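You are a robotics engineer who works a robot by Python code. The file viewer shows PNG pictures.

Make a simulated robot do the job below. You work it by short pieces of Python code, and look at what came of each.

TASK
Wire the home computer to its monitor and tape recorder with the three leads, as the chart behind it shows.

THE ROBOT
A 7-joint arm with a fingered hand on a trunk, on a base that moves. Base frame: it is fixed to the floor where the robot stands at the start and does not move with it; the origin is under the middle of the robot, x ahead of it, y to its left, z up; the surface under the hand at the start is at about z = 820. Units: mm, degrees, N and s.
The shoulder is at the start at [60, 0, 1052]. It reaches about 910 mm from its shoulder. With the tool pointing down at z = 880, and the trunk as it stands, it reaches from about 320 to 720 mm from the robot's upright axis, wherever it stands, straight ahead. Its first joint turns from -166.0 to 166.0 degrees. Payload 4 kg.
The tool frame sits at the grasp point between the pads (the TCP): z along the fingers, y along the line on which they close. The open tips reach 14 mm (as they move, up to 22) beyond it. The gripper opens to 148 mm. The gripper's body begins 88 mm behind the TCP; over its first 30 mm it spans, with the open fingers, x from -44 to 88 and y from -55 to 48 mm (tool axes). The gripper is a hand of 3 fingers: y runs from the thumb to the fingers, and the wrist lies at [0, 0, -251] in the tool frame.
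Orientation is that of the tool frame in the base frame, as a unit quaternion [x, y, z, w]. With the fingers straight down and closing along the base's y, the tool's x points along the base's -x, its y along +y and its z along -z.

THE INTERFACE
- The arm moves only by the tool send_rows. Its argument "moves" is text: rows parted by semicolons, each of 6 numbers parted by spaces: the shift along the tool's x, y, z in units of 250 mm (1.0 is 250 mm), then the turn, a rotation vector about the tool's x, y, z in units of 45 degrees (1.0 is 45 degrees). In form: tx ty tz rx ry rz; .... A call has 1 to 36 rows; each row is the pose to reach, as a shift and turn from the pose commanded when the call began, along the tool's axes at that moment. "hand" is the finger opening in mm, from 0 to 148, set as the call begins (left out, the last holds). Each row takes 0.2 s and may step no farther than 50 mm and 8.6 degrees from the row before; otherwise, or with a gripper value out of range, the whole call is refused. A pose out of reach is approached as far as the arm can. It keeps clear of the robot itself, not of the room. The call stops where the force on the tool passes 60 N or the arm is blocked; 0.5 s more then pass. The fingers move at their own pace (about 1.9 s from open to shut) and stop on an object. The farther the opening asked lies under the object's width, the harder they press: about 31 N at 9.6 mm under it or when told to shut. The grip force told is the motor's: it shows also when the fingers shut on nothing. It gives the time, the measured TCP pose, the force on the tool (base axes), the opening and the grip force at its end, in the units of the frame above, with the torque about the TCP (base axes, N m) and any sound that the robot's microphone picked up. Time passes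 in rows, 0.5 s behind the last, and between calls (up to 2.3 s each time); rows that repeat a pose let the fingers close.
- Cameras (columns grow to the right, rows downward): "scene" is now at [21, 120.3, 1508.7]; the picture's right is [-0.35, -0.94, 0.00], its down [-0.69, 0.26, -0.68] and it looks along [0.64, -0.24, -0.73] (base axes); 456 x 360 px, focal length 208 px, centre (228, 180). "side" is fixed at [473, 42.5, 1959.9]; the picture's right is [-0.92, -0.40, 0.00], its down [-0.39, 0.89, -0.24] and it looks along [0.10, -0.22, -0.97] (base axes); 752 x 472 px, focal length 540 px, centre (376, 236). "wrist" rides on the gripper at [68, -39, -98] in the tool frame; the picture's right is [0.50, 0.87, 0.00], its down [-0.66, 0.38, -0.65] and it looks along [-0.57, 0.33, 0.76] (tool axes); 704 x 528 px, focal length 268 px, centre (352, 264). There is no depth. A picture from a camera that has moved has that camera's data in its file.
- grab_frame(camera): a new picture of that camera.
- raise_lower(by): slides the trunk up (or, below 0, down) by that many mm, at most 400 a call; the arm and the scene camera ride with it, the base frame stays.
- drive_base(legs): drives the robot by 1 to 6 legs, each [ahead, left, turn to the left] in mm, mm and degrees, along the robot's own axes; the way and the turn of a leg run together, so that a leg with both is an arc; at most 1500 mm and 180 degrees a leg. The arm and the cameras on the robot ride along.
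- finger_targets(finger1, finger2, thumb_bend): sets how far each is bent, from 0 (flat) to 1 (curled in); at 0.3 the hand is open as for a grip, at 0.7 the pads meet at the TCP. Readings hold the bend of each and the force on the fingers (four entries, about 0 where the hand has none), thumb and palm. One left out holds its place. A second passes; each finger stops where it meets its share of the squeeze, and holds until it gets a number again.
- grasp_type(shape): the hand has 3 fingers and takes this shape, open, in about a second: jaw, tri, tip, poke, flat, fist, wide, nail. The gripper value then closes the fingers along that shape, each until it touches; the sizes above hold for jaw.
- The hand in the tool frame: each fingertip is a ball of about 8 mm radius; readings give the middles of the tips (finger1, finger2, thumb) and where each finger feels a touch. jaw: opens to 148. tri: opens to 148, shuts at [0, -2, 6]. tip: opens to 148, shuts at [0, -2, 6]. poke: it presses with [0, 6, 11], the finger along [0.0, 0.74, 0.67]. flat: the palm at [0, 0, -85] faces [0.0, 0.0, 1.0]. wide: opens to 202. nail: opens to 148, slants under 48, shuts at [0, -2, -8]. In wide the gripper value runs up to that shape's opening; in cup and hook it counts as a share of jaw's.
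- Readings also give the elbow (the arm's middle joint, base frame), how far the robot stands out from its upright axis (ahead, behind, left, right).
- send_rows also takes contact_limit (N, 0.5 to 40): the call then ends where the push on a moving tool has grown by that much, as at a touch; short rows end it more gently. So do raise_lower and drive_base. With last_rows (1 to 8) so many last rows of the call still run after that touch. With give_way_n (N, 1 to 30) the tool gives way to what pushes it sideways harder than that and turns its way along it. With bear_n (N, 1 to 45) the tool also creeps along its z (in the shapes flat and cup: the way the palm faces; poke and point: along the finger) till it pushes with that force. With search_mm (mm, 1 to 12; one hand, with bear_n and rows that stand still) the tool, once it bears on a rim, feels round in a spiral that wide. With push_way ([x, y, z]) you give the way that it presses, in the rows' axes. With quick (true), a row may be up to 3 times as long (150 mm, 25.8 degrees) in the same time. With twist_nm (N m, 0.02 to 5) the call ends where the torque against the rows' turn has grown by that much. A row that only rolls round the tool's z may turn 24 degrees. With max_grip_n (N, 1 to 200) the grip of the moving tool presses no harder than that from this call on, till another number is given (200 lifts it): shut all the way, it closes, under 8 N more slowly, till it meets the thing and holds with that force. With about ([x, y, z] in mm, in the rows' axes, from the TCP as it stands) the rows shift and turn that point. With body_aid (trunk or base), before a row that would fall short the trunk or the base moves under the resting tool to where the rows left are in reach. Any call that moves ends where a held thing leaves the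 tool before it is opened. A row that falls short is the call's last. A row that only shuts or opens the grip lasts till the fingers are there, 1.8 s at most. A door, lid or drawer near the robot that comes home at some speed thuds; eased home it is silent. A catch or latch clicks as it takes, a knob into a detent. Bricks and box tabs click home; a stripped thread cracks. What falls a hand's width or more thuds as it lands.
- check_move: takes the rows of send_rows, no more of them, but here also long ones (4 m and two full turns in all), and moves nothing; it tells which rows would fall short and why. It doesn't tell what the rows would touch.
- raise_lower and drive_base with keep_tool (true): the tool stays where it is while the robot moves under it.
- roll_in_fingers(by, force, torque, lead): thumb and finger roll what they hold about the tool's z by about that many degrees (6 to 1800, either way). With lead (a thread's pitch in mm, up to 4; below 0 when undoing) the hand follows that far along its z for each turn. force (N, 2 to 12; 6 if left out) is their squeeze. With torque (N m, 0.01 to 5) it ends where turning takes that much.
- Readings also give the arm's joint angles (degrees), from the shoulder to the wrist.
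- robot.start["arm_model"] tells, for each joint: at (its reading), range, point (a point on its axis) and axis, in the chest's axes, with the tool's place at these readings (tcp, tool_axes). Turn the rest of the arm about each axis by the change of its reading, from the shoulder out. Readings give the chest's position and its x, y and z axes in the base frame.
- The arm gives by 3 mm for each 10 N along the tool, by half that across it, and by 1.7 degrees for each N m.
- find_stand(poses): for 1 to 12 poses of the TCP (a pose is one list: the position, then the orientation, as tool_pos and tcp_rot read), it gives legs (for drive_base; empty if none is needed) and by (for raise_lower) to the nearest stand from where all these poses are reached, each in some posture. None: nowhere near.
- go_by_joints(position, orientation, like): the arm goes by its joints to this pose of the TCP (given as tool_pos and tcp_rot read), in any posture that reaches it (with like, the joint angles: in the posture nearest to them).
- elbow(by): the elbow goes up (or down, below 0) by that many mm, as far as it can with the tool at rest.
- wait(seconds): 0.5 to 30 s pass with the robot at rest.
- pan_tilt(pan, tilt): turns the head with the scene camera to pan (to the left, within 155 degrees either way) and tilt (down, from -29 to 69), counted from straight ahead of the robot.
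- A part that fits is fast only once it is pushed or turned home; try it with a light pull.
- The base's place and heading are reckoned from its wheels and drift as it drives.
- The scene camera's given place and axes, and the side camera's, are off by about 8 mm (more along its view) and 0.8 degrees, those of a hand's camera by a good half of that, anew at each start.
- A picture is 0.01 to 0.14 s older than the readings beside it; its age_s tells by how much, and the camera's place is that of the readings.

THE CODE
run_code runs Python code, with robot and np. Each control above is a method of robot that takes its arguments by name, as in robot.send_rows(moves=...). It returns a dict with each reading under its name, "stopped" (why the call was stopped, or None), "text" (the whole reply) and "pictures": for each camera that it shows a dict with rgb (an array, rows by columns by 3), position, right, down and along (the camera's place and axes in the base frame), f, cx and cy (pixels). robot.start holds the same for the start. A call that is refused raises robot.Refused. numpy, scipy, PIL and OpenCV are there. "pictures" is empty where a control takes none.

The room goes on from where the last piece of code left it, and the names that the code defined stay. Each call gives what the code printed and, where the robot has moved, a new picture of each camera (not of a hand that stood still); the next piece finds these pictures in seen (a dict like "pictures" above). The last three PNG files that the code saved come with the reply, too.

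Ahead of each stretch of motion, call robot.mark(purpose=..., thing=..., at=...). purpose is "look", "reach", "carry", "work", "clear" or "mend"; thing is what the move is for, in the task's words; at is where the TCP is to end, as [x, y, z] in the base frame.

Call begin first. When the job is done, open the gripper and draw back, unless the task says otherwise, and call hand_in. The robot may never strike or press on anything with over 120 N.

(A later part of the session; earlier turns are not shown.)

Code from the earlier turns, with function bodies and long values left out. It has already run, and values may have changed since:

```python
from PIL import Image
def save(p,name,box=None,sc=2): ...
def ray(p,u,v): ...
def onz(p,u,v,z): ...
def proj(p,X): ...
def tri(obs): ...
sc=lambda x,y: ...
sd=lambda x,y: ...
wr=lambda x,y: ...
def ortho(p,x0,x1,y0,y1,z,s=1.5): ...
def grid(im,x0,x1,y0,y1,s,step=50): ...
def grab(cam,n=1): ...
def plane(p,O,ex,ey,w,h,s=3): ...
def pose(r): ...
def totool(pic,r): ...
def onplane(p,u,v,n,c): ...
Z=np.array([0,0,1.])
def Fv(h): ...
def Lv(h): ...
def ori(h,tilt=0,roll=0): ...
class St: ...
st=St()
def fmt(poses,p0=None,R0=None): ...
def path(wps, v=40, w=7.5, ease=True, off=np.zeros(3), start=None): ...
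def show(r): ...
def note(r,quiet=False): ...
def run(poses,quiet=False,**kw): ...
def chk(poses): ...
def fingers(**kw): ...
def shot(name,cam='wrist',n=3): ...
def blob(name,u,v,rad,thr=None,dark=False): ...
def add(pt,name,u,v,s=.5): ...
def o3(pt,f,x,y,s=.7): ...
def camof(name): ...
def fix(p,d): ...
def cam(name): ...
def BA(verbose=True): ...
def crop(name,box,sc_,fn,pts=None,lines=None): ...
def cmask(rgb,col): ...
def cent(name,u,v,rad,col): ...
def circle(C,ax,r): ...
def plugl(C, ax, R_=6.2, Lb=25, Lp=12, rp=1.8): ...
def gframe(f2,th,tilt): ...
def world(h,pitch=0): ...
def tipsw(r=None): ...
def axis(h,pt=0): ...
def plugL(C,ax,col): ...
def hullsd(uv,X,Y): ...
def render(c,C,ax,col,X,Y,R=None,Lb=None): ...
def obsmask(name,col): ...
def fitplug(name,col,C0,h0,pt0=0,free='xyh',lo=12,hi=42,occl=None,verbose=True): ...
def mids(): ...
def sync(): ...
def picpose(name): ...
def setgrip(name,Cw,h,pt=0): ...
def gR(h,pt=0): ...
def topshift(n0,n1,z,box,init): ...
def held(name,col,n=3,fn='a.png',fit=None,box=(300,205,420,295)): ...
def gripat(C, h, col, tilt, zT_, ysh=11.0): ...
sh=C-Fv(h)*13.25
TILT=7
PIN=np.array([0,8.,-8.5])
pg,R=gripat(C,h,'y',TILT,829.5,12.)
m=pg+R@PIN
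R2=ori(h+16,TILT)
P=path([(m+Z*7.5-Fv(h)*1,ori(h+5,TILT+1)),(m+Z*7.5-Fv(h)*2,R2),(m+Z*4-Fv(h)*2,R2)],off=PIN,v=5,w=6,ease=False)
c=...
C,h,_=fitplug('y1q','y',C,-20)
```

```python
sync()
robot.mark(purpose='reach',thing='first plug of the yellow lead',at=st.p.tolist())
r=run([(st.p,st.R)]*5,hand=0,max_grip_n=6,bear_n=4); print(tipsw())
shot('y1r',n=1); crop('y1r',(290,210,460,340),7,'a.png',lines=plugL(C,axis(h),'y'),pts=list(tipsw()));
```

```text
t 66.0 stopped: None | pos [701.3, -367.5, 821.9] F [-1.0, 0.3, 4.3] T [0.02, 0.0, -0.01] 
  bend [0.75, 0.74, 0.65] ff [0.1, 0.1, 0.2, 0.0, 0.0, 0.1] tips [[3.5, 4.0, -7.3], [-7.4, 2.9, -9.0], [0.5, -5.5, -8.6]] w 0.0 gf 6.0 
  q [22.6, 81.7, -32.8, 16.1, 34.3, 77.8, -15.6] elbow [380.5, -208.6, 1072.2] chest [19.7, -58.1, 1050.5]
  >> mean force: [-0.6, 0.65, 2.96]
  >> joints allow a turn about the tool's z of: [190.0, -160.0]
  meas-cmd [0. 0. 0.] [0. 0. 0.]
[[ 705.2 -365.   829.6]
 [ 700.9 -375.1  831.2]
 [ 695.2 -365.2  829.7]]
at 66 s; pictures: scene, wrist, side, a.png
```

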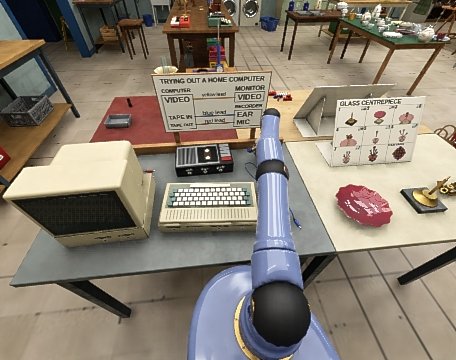

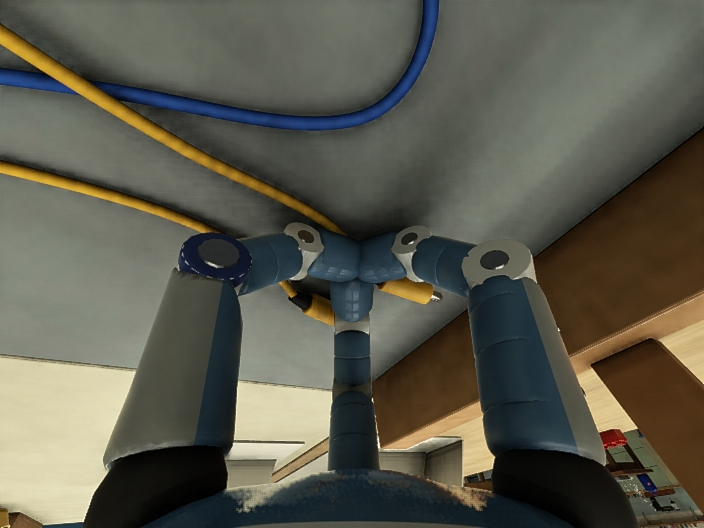

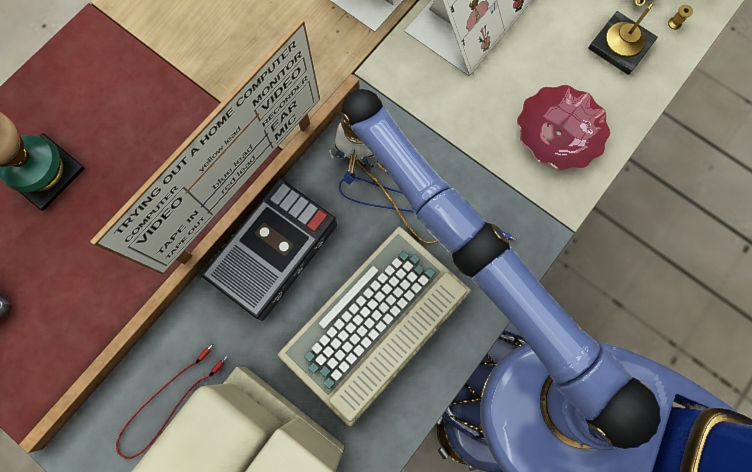

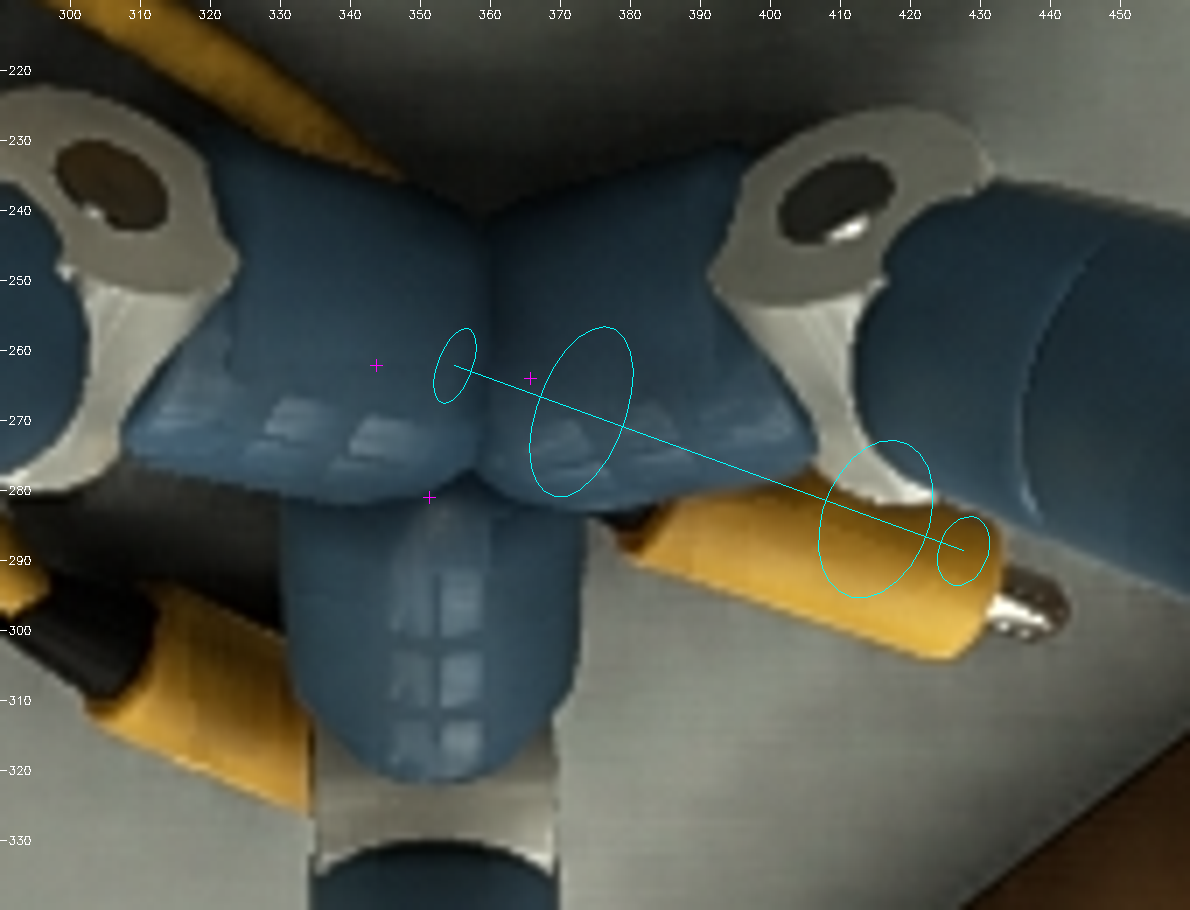

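```python
shot('y1s',n=4); c=cam('y1s'); pp,RR=picpose('y1s')
for fr in ['xyh','xyhz','xyhp']:
    Cs,hs,ps=fitplug('y1s','y',onz(c,405,287,826),-16,free=fr); print('   tool',RR.T@(Cs-pp))
Cs,hs,ps=fitplug('y1s','y',onz(c,405,287,826),-16)
crop('y1s',(340,240,460,320),10,'a.png',lines=plugL(Cs,axis(hs,ps),'y'));
shot('ts','side',3); crop('ts',(320,110,420,200),10,'b.png');
```

```text
y1s {'x': 732.7, 'y': -381.47, 'z': 826.0, 'h': -17.1, 'p': 0.0, 'R': 6.05, 'L': 26.5} rms 0.283
   tool [-4.  33.9  0.8]
y1s {'x': 730.91, 'y': -378.97, 'z': 828.12, 'h': -17.82, 'p': 0.0, 'R': 6.05, 'L': 26.5} rms 0.276
   tool [-2.1 31.8 -1.6]
y1s {'x': 732.0, 'y': -381.32, 'z': 826.0, 'h': -8.61, 'p': 10.54, 'R': 6.05, 'L': 26.5} rms 0.205
   tool [-4.1 33.2  0.7]
y1s {'x': 732.7, 'y': -381.47, 'z': 826.0, 'h': -17.1, 'p': 0.0, 'R': 6.05, 'L': 26.5} rms 0.283
at 66 s; pictures: a.png, b.png
```

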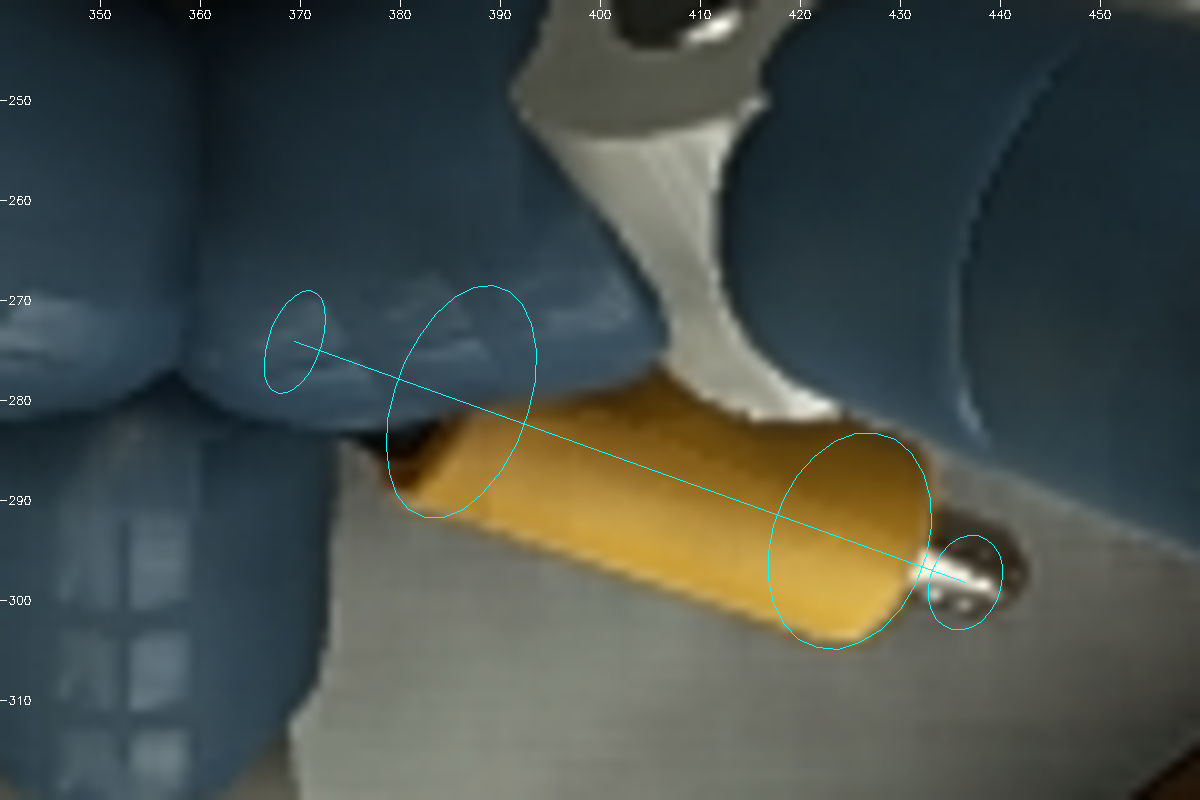

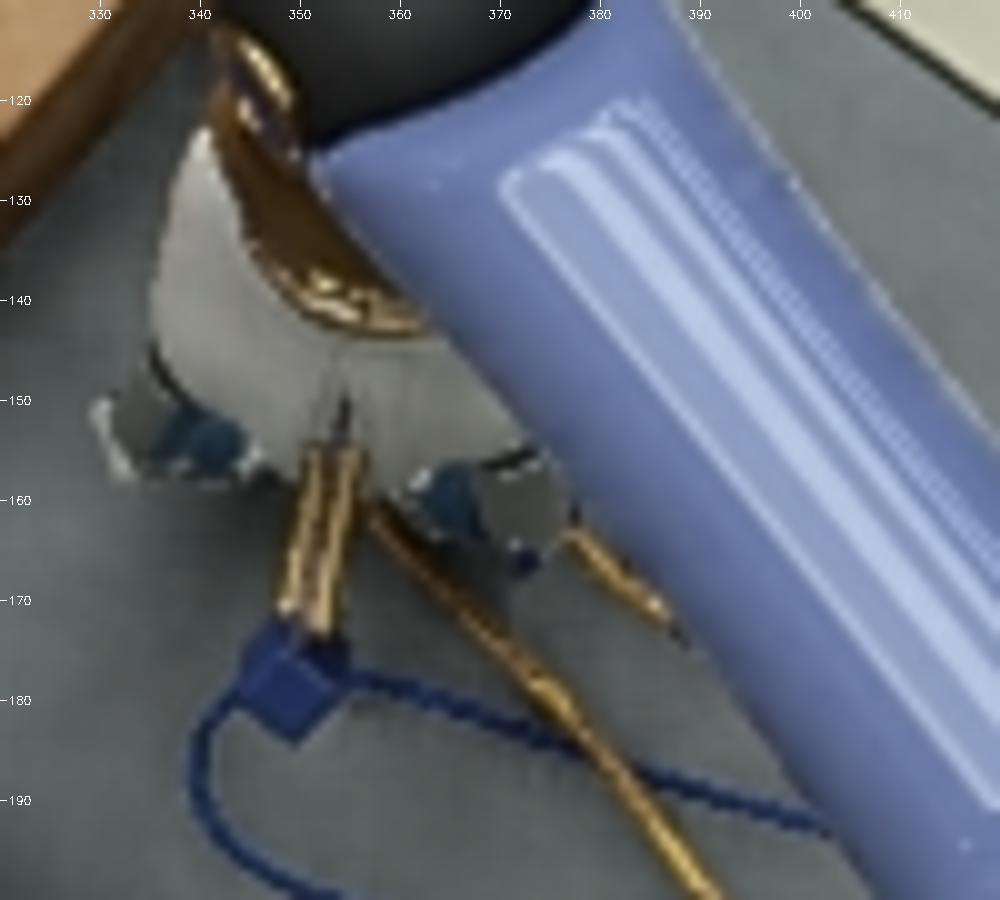

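```python
robot.mark(purpose='carry',thing='first plug of the yellow lead',at=(st.p+Z*16-Fv(-20)*25).tolist())
sync(); r=run(path([(st.p+Z*9-Fv(-20)*5,st.R),(st.p+Z*16-Fv(-20)*25,st.R)],v=7)); print(tipsw())
shot('y1t',n=1); crop('y1t',(290,210,490,350),6,'a.png',lines=plugL(Cs,axis(hs),'y'),pts=list(tipsw()));
```

```text
t 67.7 stopped: None | pos [677.5, -359.8, 836.4] F [0.2, -0.6, -0.1] T [0.01, 0.01, -0.04] 
  bend [0.75, 0.74, 0.83] ff [0.0, 0.1, 0.0, 0.0, 0.0, 0.0] tips [[4.4, 4.3, -8.5], [-7.4, 2.9, -9.0], [-0.5, -4.7, -7.5]] w 0.0 gf 6.5 
  q [15.7, 68.3, -32.4, 44.3, 34.2, 66.9, -23.7] elbow [387.0, -161.8, 1150.4] chest [20.1, -58.2, 1050.5]
  >> joints allow a turn about the tool's z of: [200.0, -160.0]
  meas-cmd [-0.3 -0.9 -1.5] [ 0.1 -0.1  0. ]
[[ 681.8 -356.4  845.4]
 [ 677.1 -367.4  845.7]
 [ 672.  -358.7  843.2]]
at 68 s; pictures: scene, wrist, side, a.png
```

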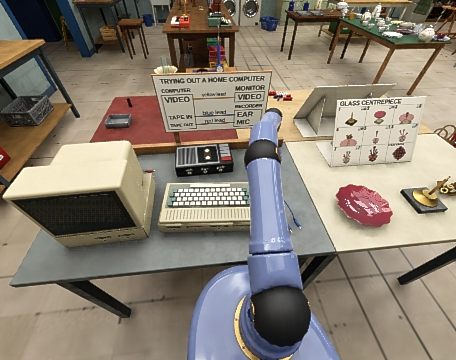

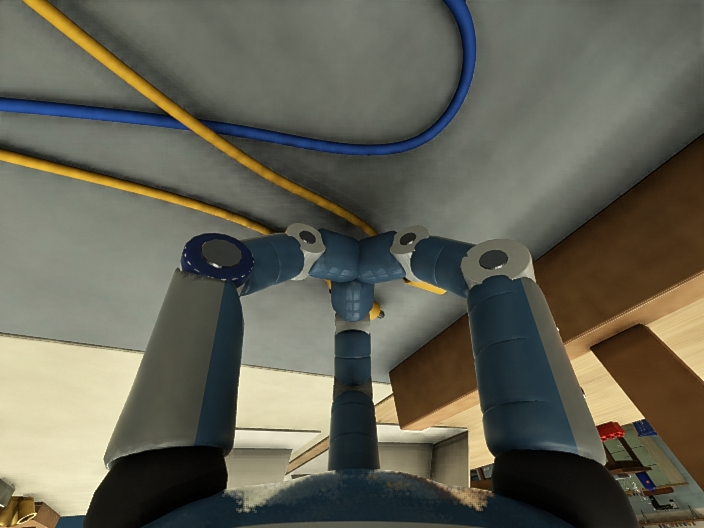

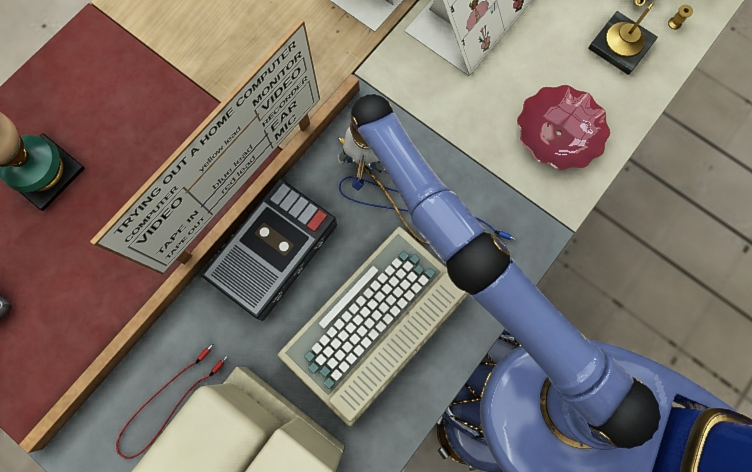

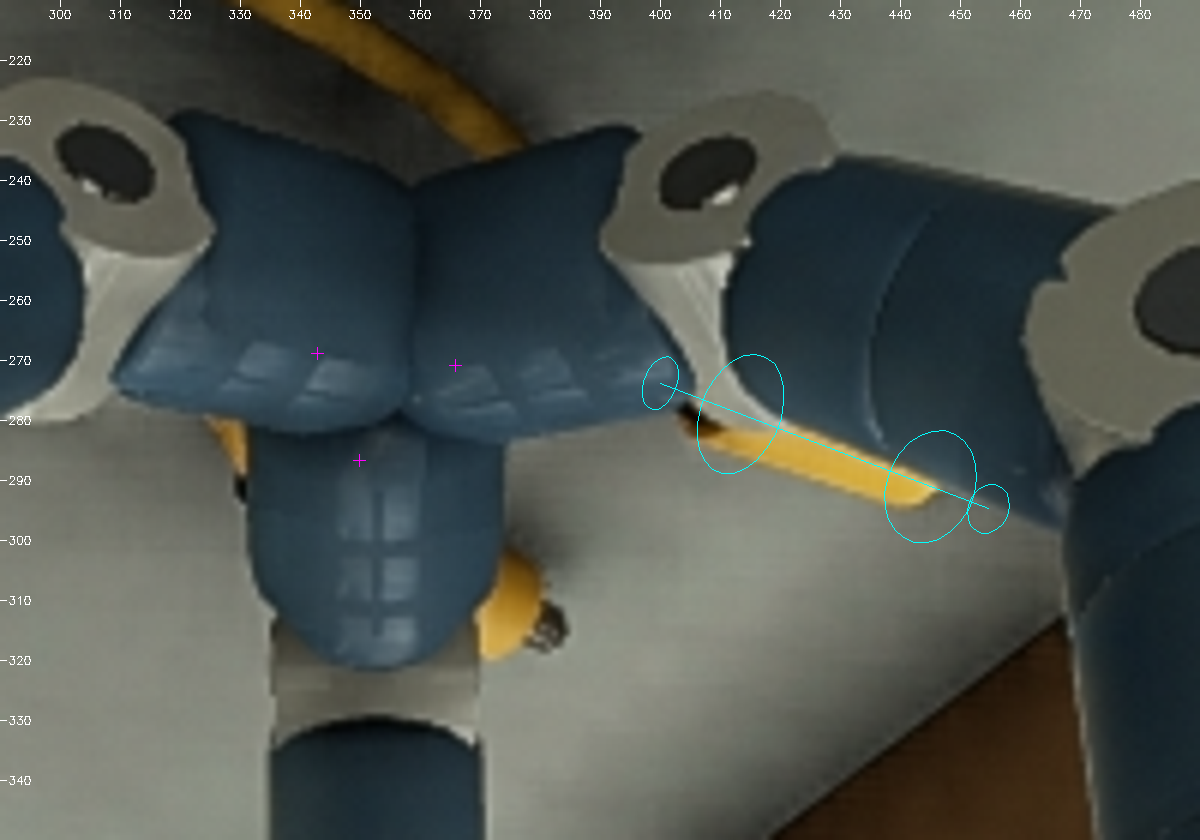

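```python
TILT=22; NP=np.array([0,10.2,-8.7])
C=np.array([730,-377,826.]); h=-17
sync(); R=ori(h,TILT); aim=C-Fv(h)*3; aim[2]=828
P=path([(aim-R[:,2]*48,R)],off=NP,v=12,w=3.2)
robot.mark(purpose='mend',thing='first plug of the yellow lead',at=(aim-R@NP).tolist())
run(P,hand=28,max_grip_n=20,quiet=True)
fingers(thumb_bend=1.0)
shot('y2a',n=1); c=cam('y2a'); C,h,_=fitplug('y2a','y',C,h); crop('y2a',(270,150,470,310),6,'a.png',lines=plugL(C,axis(h),'y'),pts=list(tipsw()));
```

```text
t 70.7 stopped: None | pos [705.3, -368.3, 860.8] F [-0.8, -0.1, 0.8] T [0.02, 0.0, 0.03] 
  bend [0.68, 0.68, 0.94] ff [0.0, 0.0, 0.0, 0.0, 0.0, 0.0] tips [[20.0, 11.0, -8.4], [-18.7, 11.3, -7.7], [-0.1, 18.7, -32.2]] w 16.6 gf 0.2 
  q [13.8, 59.6, -29.3, 60.1, 39.1, 47.2, -31.0] elbow [375.7, -150.5, 1198.3] chest [20.1, -58.3, 1050.5]
  >> mean force: [-0.28, -0.15, -0.08]
y2a {'x': 727.83, 'y': -379.13, 'z': 826.0, 'h': -15.04, 'p': 0.0, 'R': 6.05, 'L': 26.5} rms 0.112
at 71 s; pictures: scene, wrist, side, a.png
```

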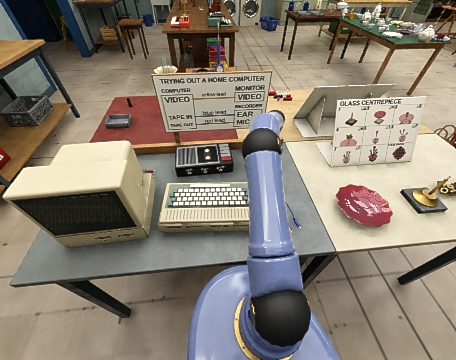

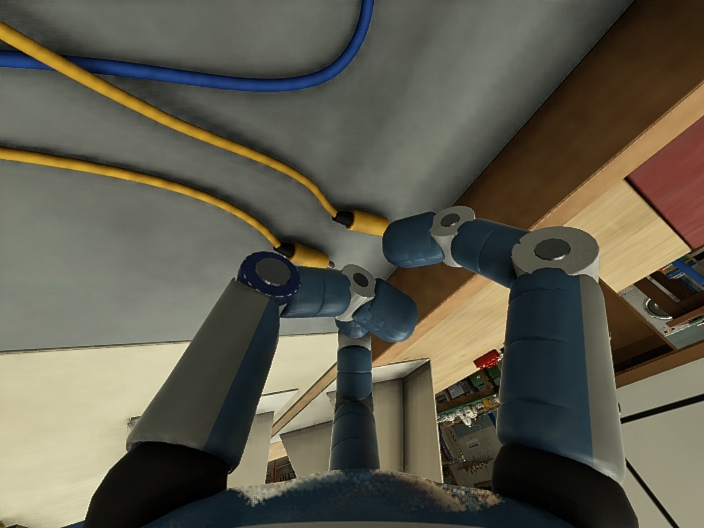

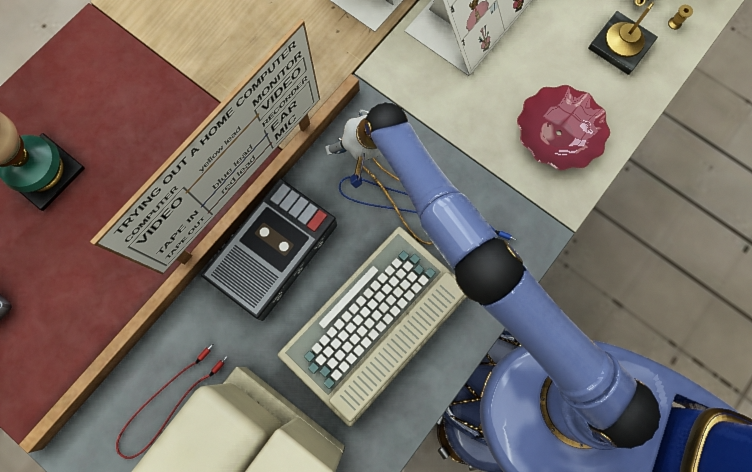

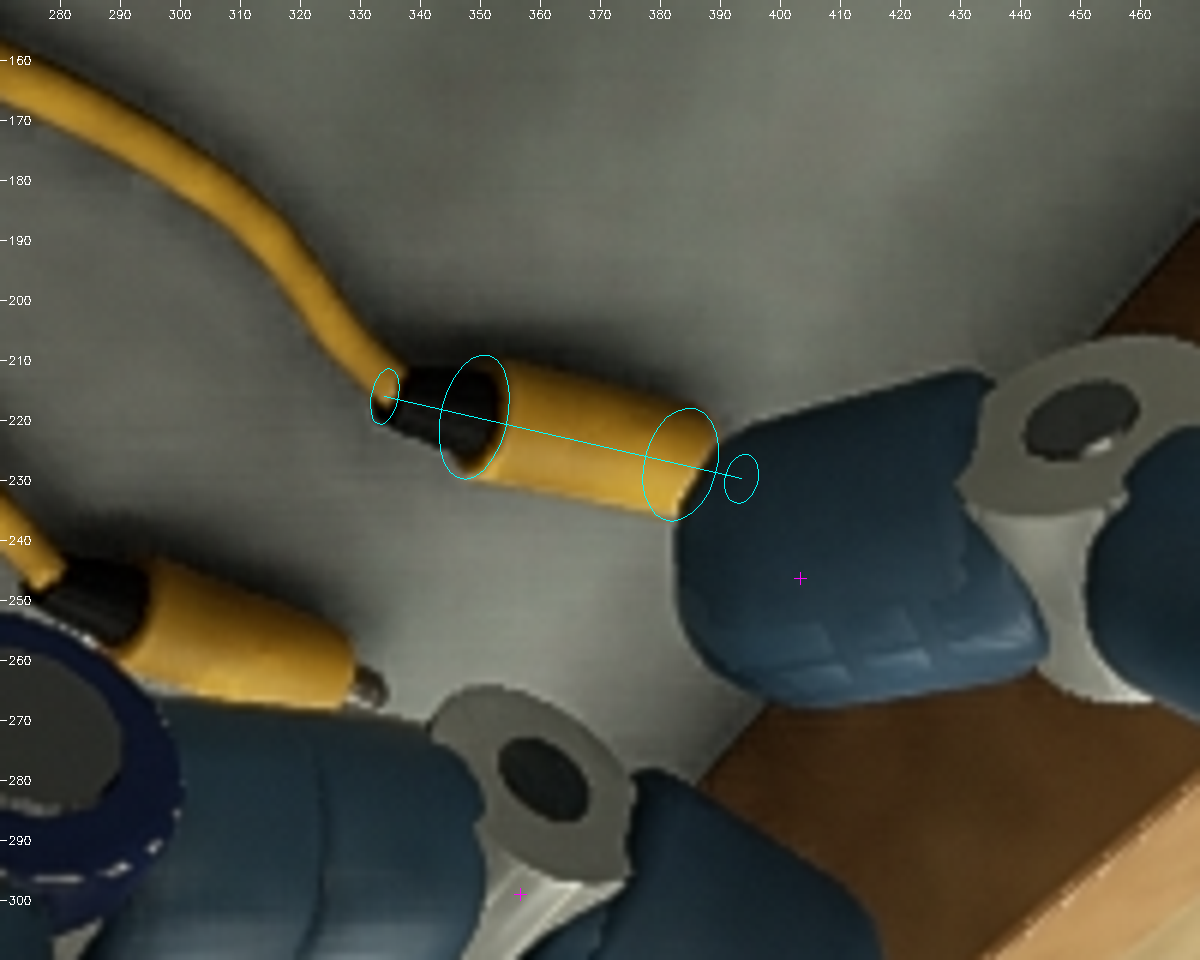

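```python
sync(); R=ori(h,TILT); aim=C-Fv(h)*1.5; aim[2]=840
run(path([(aim,R)],off=mids(),v=12),max_grip_n=30); print(tipsw())
if st.r['bend'][2]<.98: fingers(thumb_bend=1.0)
shot('y2b',n=1); C,h,_=fitplug('y2b','y',C,h); crop('y2b',(270,190,470,350),6,'a.png',lines=plugL(C,axis(h),'y'),pts=list(tipsw()));
```

```text
t 72.2 stopped: None | pos [718.9, -377.7, 828.5] F [1.1, -0.2, -0.1] T [0.0, 0.0, 0.0] 
  bend [0.68, 0.68, 1.0] ff [0.0, 0.0, 0.0, 0.0, 0.0, 0.0] tips [[20.0, 11.0, -8.4], [-18.7, 11.3, -7.7], [-0.4, 28.7, -38.1]] w 24.8 gf 0.2 
  q [16.6, 65.1, -27.1, 54.3, 40.0, 46.2, -32.4] elbow [380.3, -165.4, 1165.3] chest [20.2, -58.3, 1050.5]
  >> joints allow a turn about the tool's z of: [210.0, -170.0]
  meas-cmd [-0.2 -0.2  0.1] [-0.  -0.4 -0.4]
[[ 731.  -360.3  840.5]
 [ 721.2 -397.7  839.9]
 [ 730.4 -381.4  874.7]]
y2b {'x': 728.15, 'y': -377.91, 'z': 826.0, 'h': -15.48, 'p': 0.0, 'R': 6.05, 'L': 26.5} rms 0.183
at 72 s; pictures: scene, wrist, side, a.png
```

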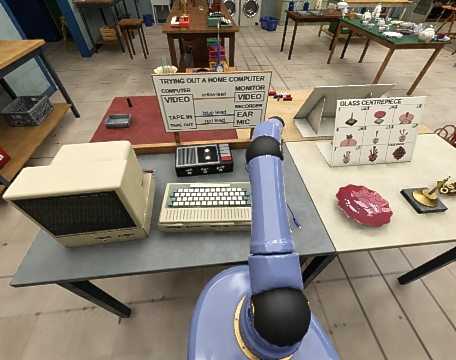

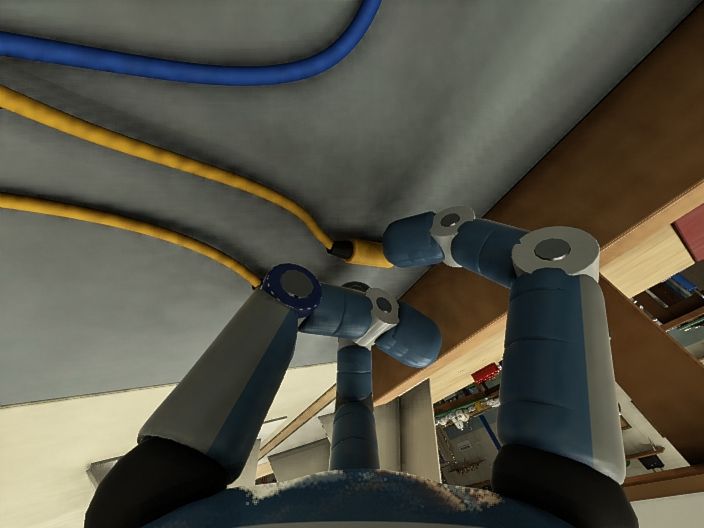

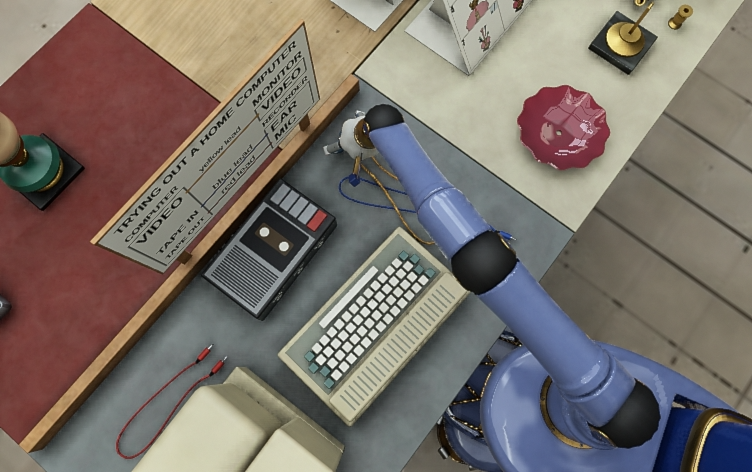

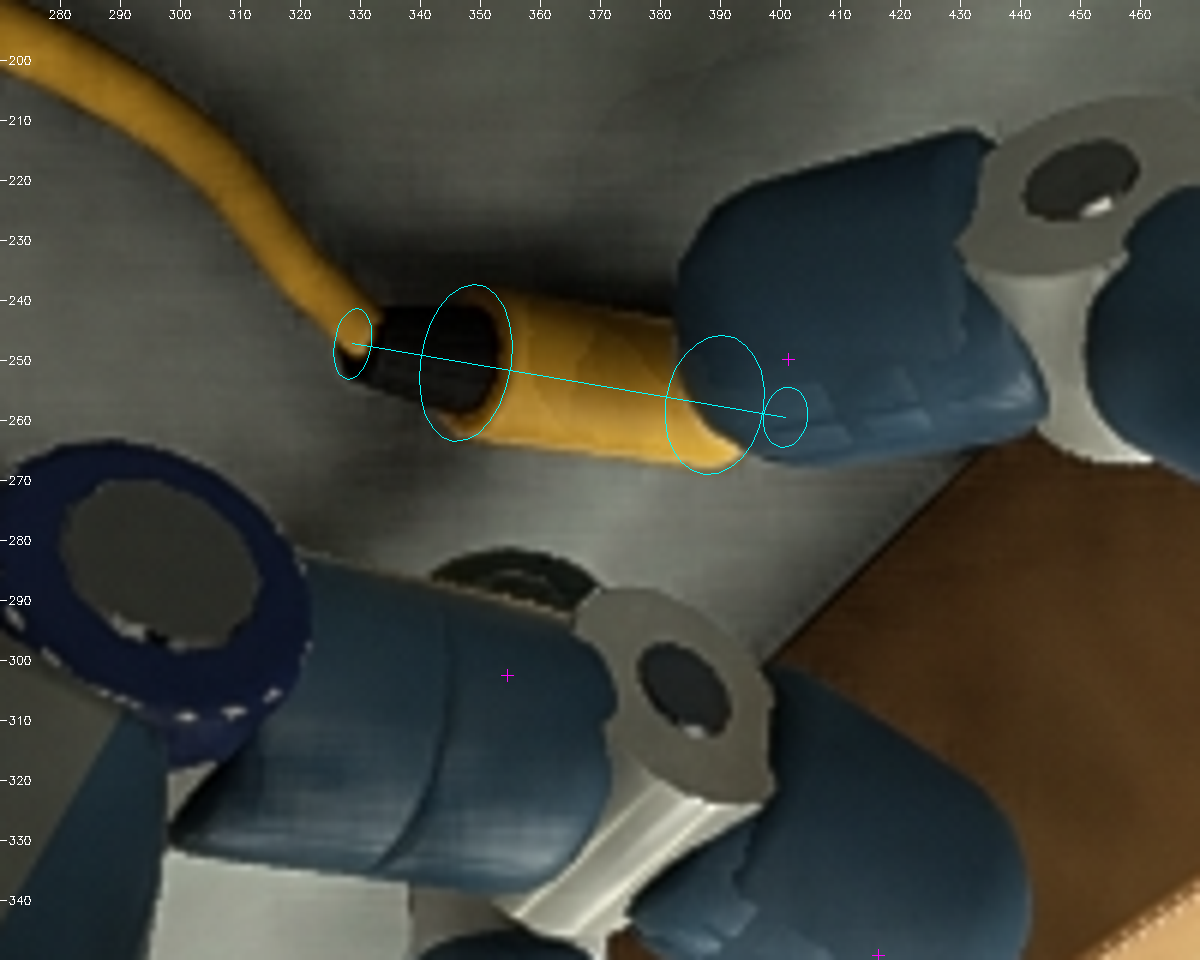

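```python
sync(); R=ori(h,TILT); aim=C-Fv(h)*1.5; aim[2]=828.8
robot.mark(purpose='reach',thing='first plug of the yellow lead',at=(aim-R@mids()).tolist())
r=run(path([(aim,R)],off=mids(),v=3,ease=False),contact_limit=3,max_grip_n=20); print(tipsw())
fingers(finger1=0.88,finger2=0.88); print(tipsw())
shot('y2c',n=1); crop('y2c',(290,210,450,330),8,'a.png',lines=plugL(C,axis(h),'y'),pts=list(tipsw()));
```

```text
t 73.3 stopped: None | pos [719.5, -376.8, 818.5] F [0.9, -0.1, 1.5] T [-0.01, 0.01, -0.02] 
  bend [0.68, 0.68, 1.0] ff [0.4, 1.0, 0.0, 0.1, 0.0, 0.1] tips [[20.0, 11.0, -8.4], [-18.7, 11.3, -7.7], [-0.4, 28.7, -38.1]] w 24.6 gf 1.3 
  q [16.7, 66.5, -26.9, 53.3, 39.9, 46.1, -32.0] elbow [383.8, -168.4, 1154.8] chest [20.0, -58.2, 1050.5]
  >> touch: [[17.4, 3.8, 0.1], [-17.1, 4.0, 0.2], -]
  >> joints allow a turn about the tool's z of: [210.0, -170.0]
  meas-cmd [ 0.  -0.6  1.3] [ 0.2  0.1 -0. ]
[[ 731.7 -359.5  830.5]
 [ 721.8 -396.9  829.8]
 [ 731.4 -380.7  864.5]]
t 74.2 stopped: None | pos [719.2, -377.7, 821.1] F [-0.7, -0.6, 6.1] T [0.0, -0.02, -0.01] 
  bend [0.7, 0.7, 1.0] ff [2.9, 2.8, 0.0, 0.0, 0.0, 0.0] tips [[14.3, 8.8, -6.4], [-15.2, 9.5, -6.8], [0.2, 27.6, -39.2]] w 25.4 gf 3.1 
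  q [16.7, 66.3, -26.9, 53.4, 39.9, 46.1, -32.1] elbow [381.7, -167.6, 1157.8] chest [19.7, -58.1, 1050.5]
  >> mean force: [0.23, -0.08, 4.17]
  >> touch: [[13.4, 2.2, 1.3], [-12.6, 3.5, 1.3], -]
[[ 728.6 -365.5  830.3]
 [ 721.2 -394.   830.9]
 [ 729.8 -380.5  867.8]]
at 74 s; pictures: scene, wrist, side, a.png
```

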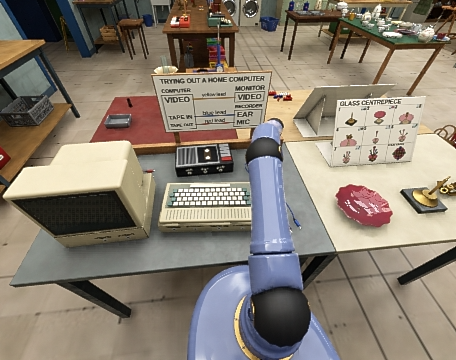

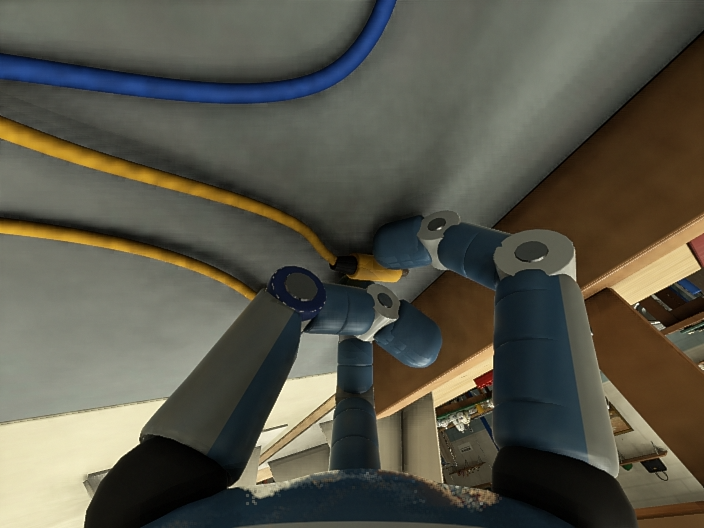

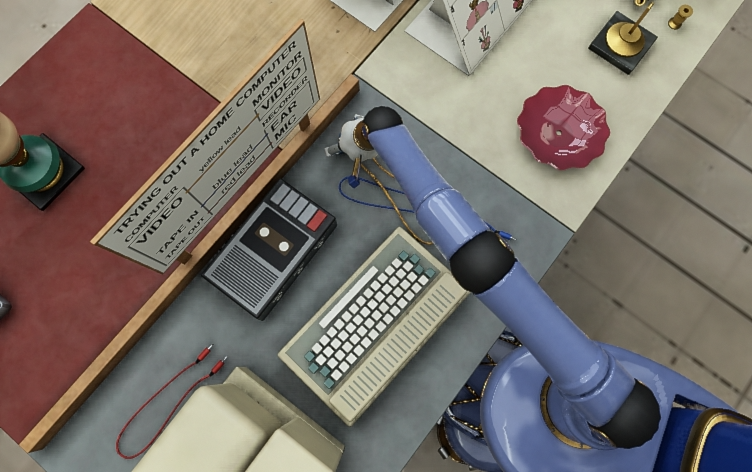

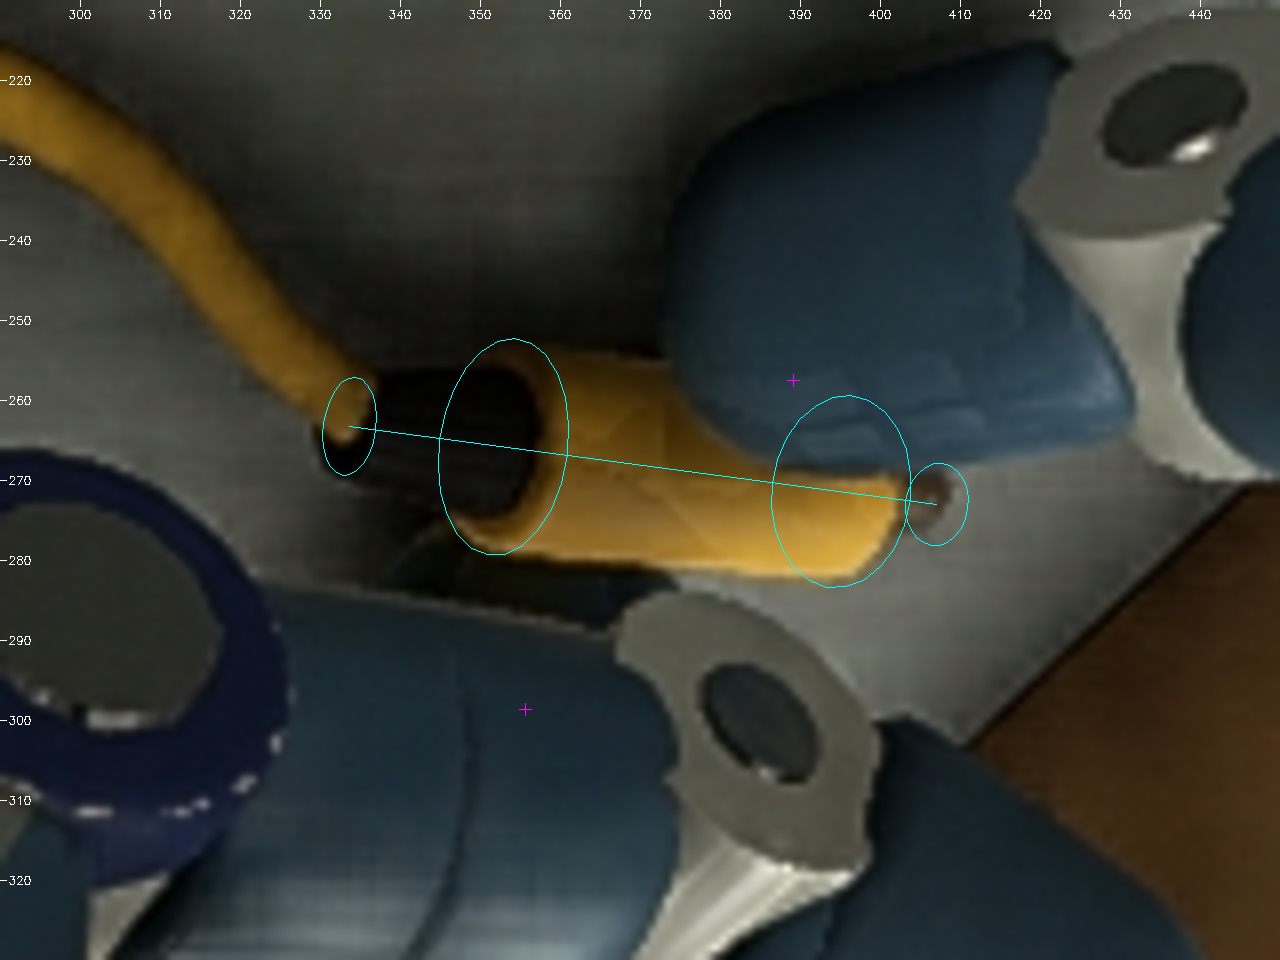

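```python
note(robot.wait(seconds=1.0)); print(tipsw())
shot('y2d',n=1); crop('y2d',(290,210,450,330),8,'a.png',lines=plugL(C,axis(h),'y'),pts=list(tipsw()));
```

```text
t 75.2 stopped: None | pos [719.1, -377.8, 821.2] F [0.0, 0.1, 6.1] T [-0.04, 0.01, -0.01] 
  bend [0.7, 0.7, 1.0] ff [2.7, 2.9, 0.1, 0.0, 0.0, 0.1] tips [[15.3, 9.1, -6.0], [-16.1, 9.1, -5.3], [0.4, 27.4, -40.2]] w 26.7 gf 2.7 
  q [16.7, 66.3, -26.9, 53.4, 39.9, 46.1, -32.1] elbow [382.5, -167.3, 1160.5] chest [19.7, -58.1, 1050.5]
  >> mean force: [-0.09, -0.17, 5.83]
  >> touch: [[13.4, 2.2, 0.0], [-13.7, 2.0, 1.9], -]
[[ 729.1 -364.7  830.2]
 [ 721.1 -395.   829.5]
 [ 729.2 -380.2  868.7]]
at 75 s; pictures: scene, wrist, side, a.png
```

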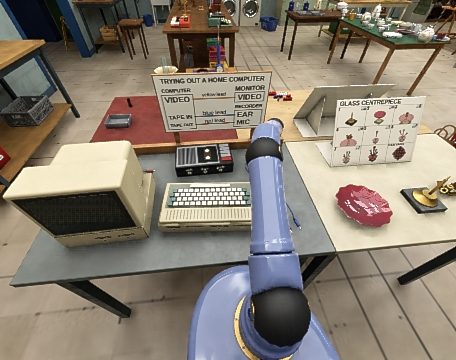

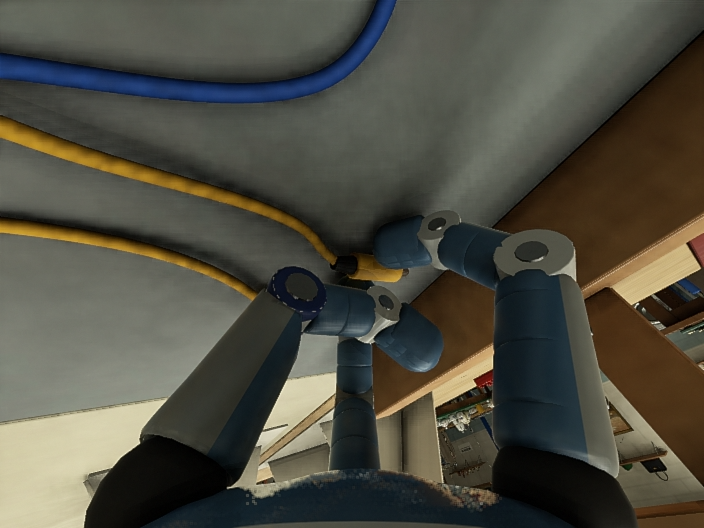

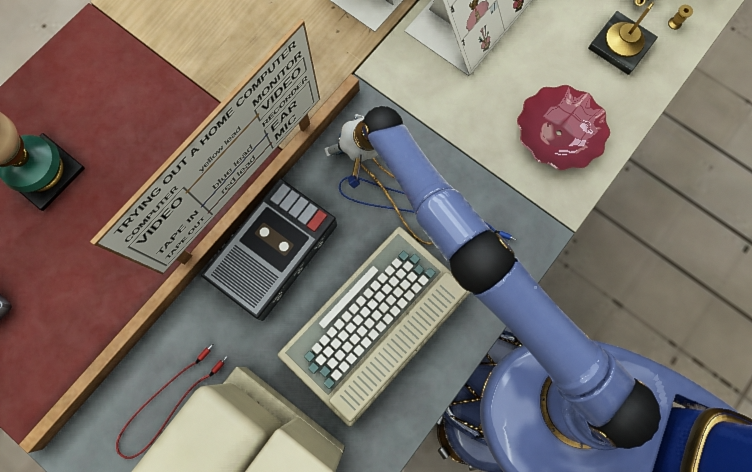

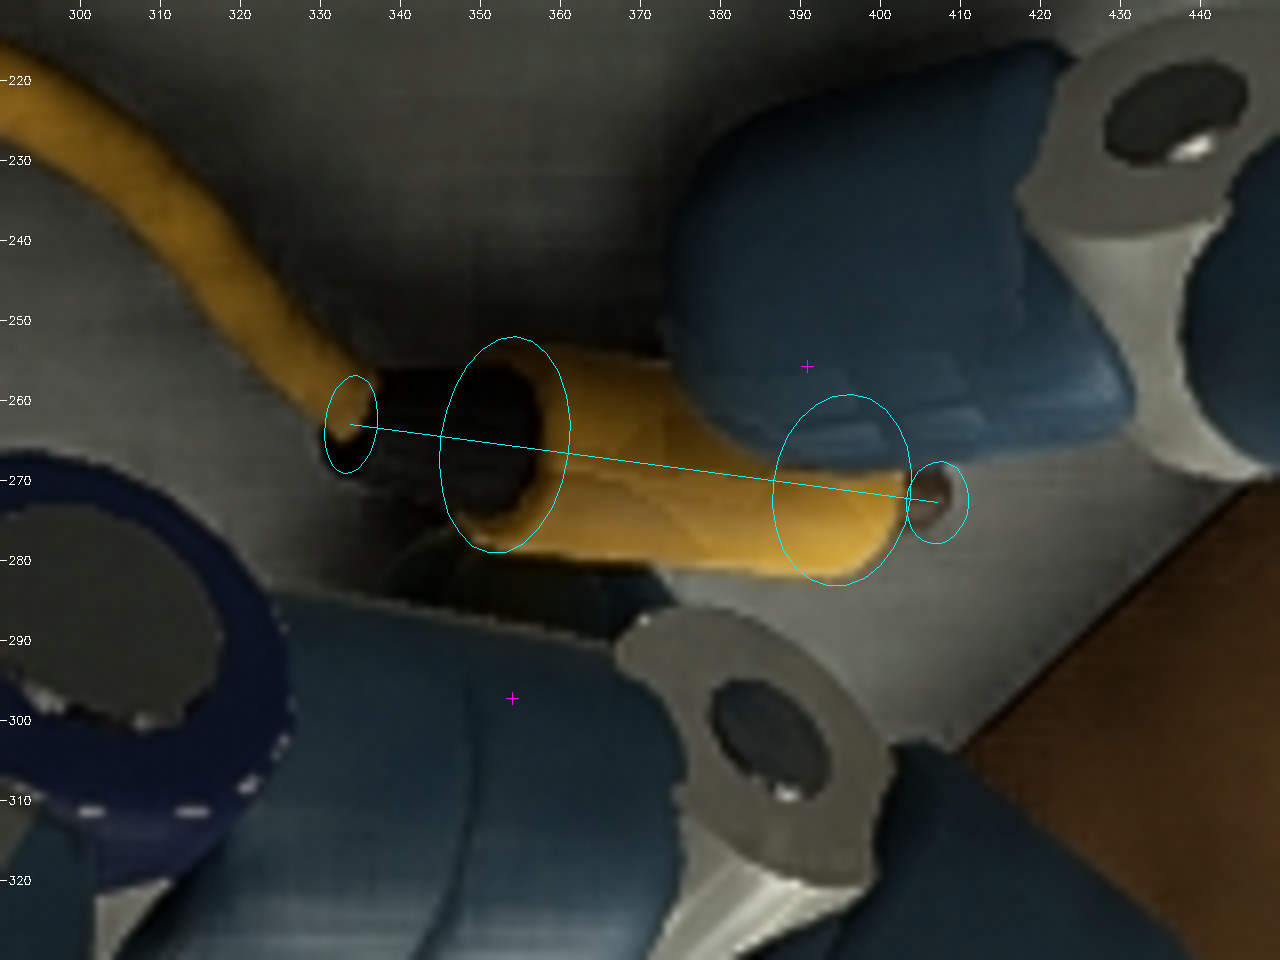

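```python
run([(st.p+Z*d,st.R) for d in (1.4,2.8,4,4,4)]); print(tipsw())
shot('y2e',n=1); crop('y2e',(290,210,450,330),8,'a.png',lines=plugL(C,axis(h),'y'),pts=list(tipsw()));
```

```text
t 76.7 stopped: stopped in row 5: the held thing left the tool; the commanded pose is now the measured one | pos [719.9, -377.3, 822.3] F [0.3, -0.5, 1.1] T [-0.02, -0.01, 0.0] 
  bend [0.68, 0.68, 1.0] ff [0.0, 1.1, 0.0, 0.0, 0.0, 0.0] tips [[16.4, 9.0, -4.8], [-16.8, 8.2, -4.6], [0.0, 27.4, -42.0]] w 29.7 gf 0.5 
  q [16.6, 66.1, -27.0, 53.3, 39.7, 46.5, -31.9] elbow [384.9, -165.6, 1158.3] chest [20.0, -58.3, 1050.5]
  >> mean force: [-0.21, -1.07, -0.06]
  >> touch: [-, [-15.5, 2.5, 2.6], -]
  >> joints allow a turn about the tool's z of: [210.0, -170.0]
  >> stopped in row 5: the held thing left the tool; the commanded pose is now the measured one
  meas-cmd [0. 0. 0.] [0. 0. 0.]
[[ 730.6 -363.2  830.1]
 [ 721.1 -395.1  829.6]
 [ 729.4 -380.   871.5]]
at 77 s; pictures: scene, wrist, side, a.png
```

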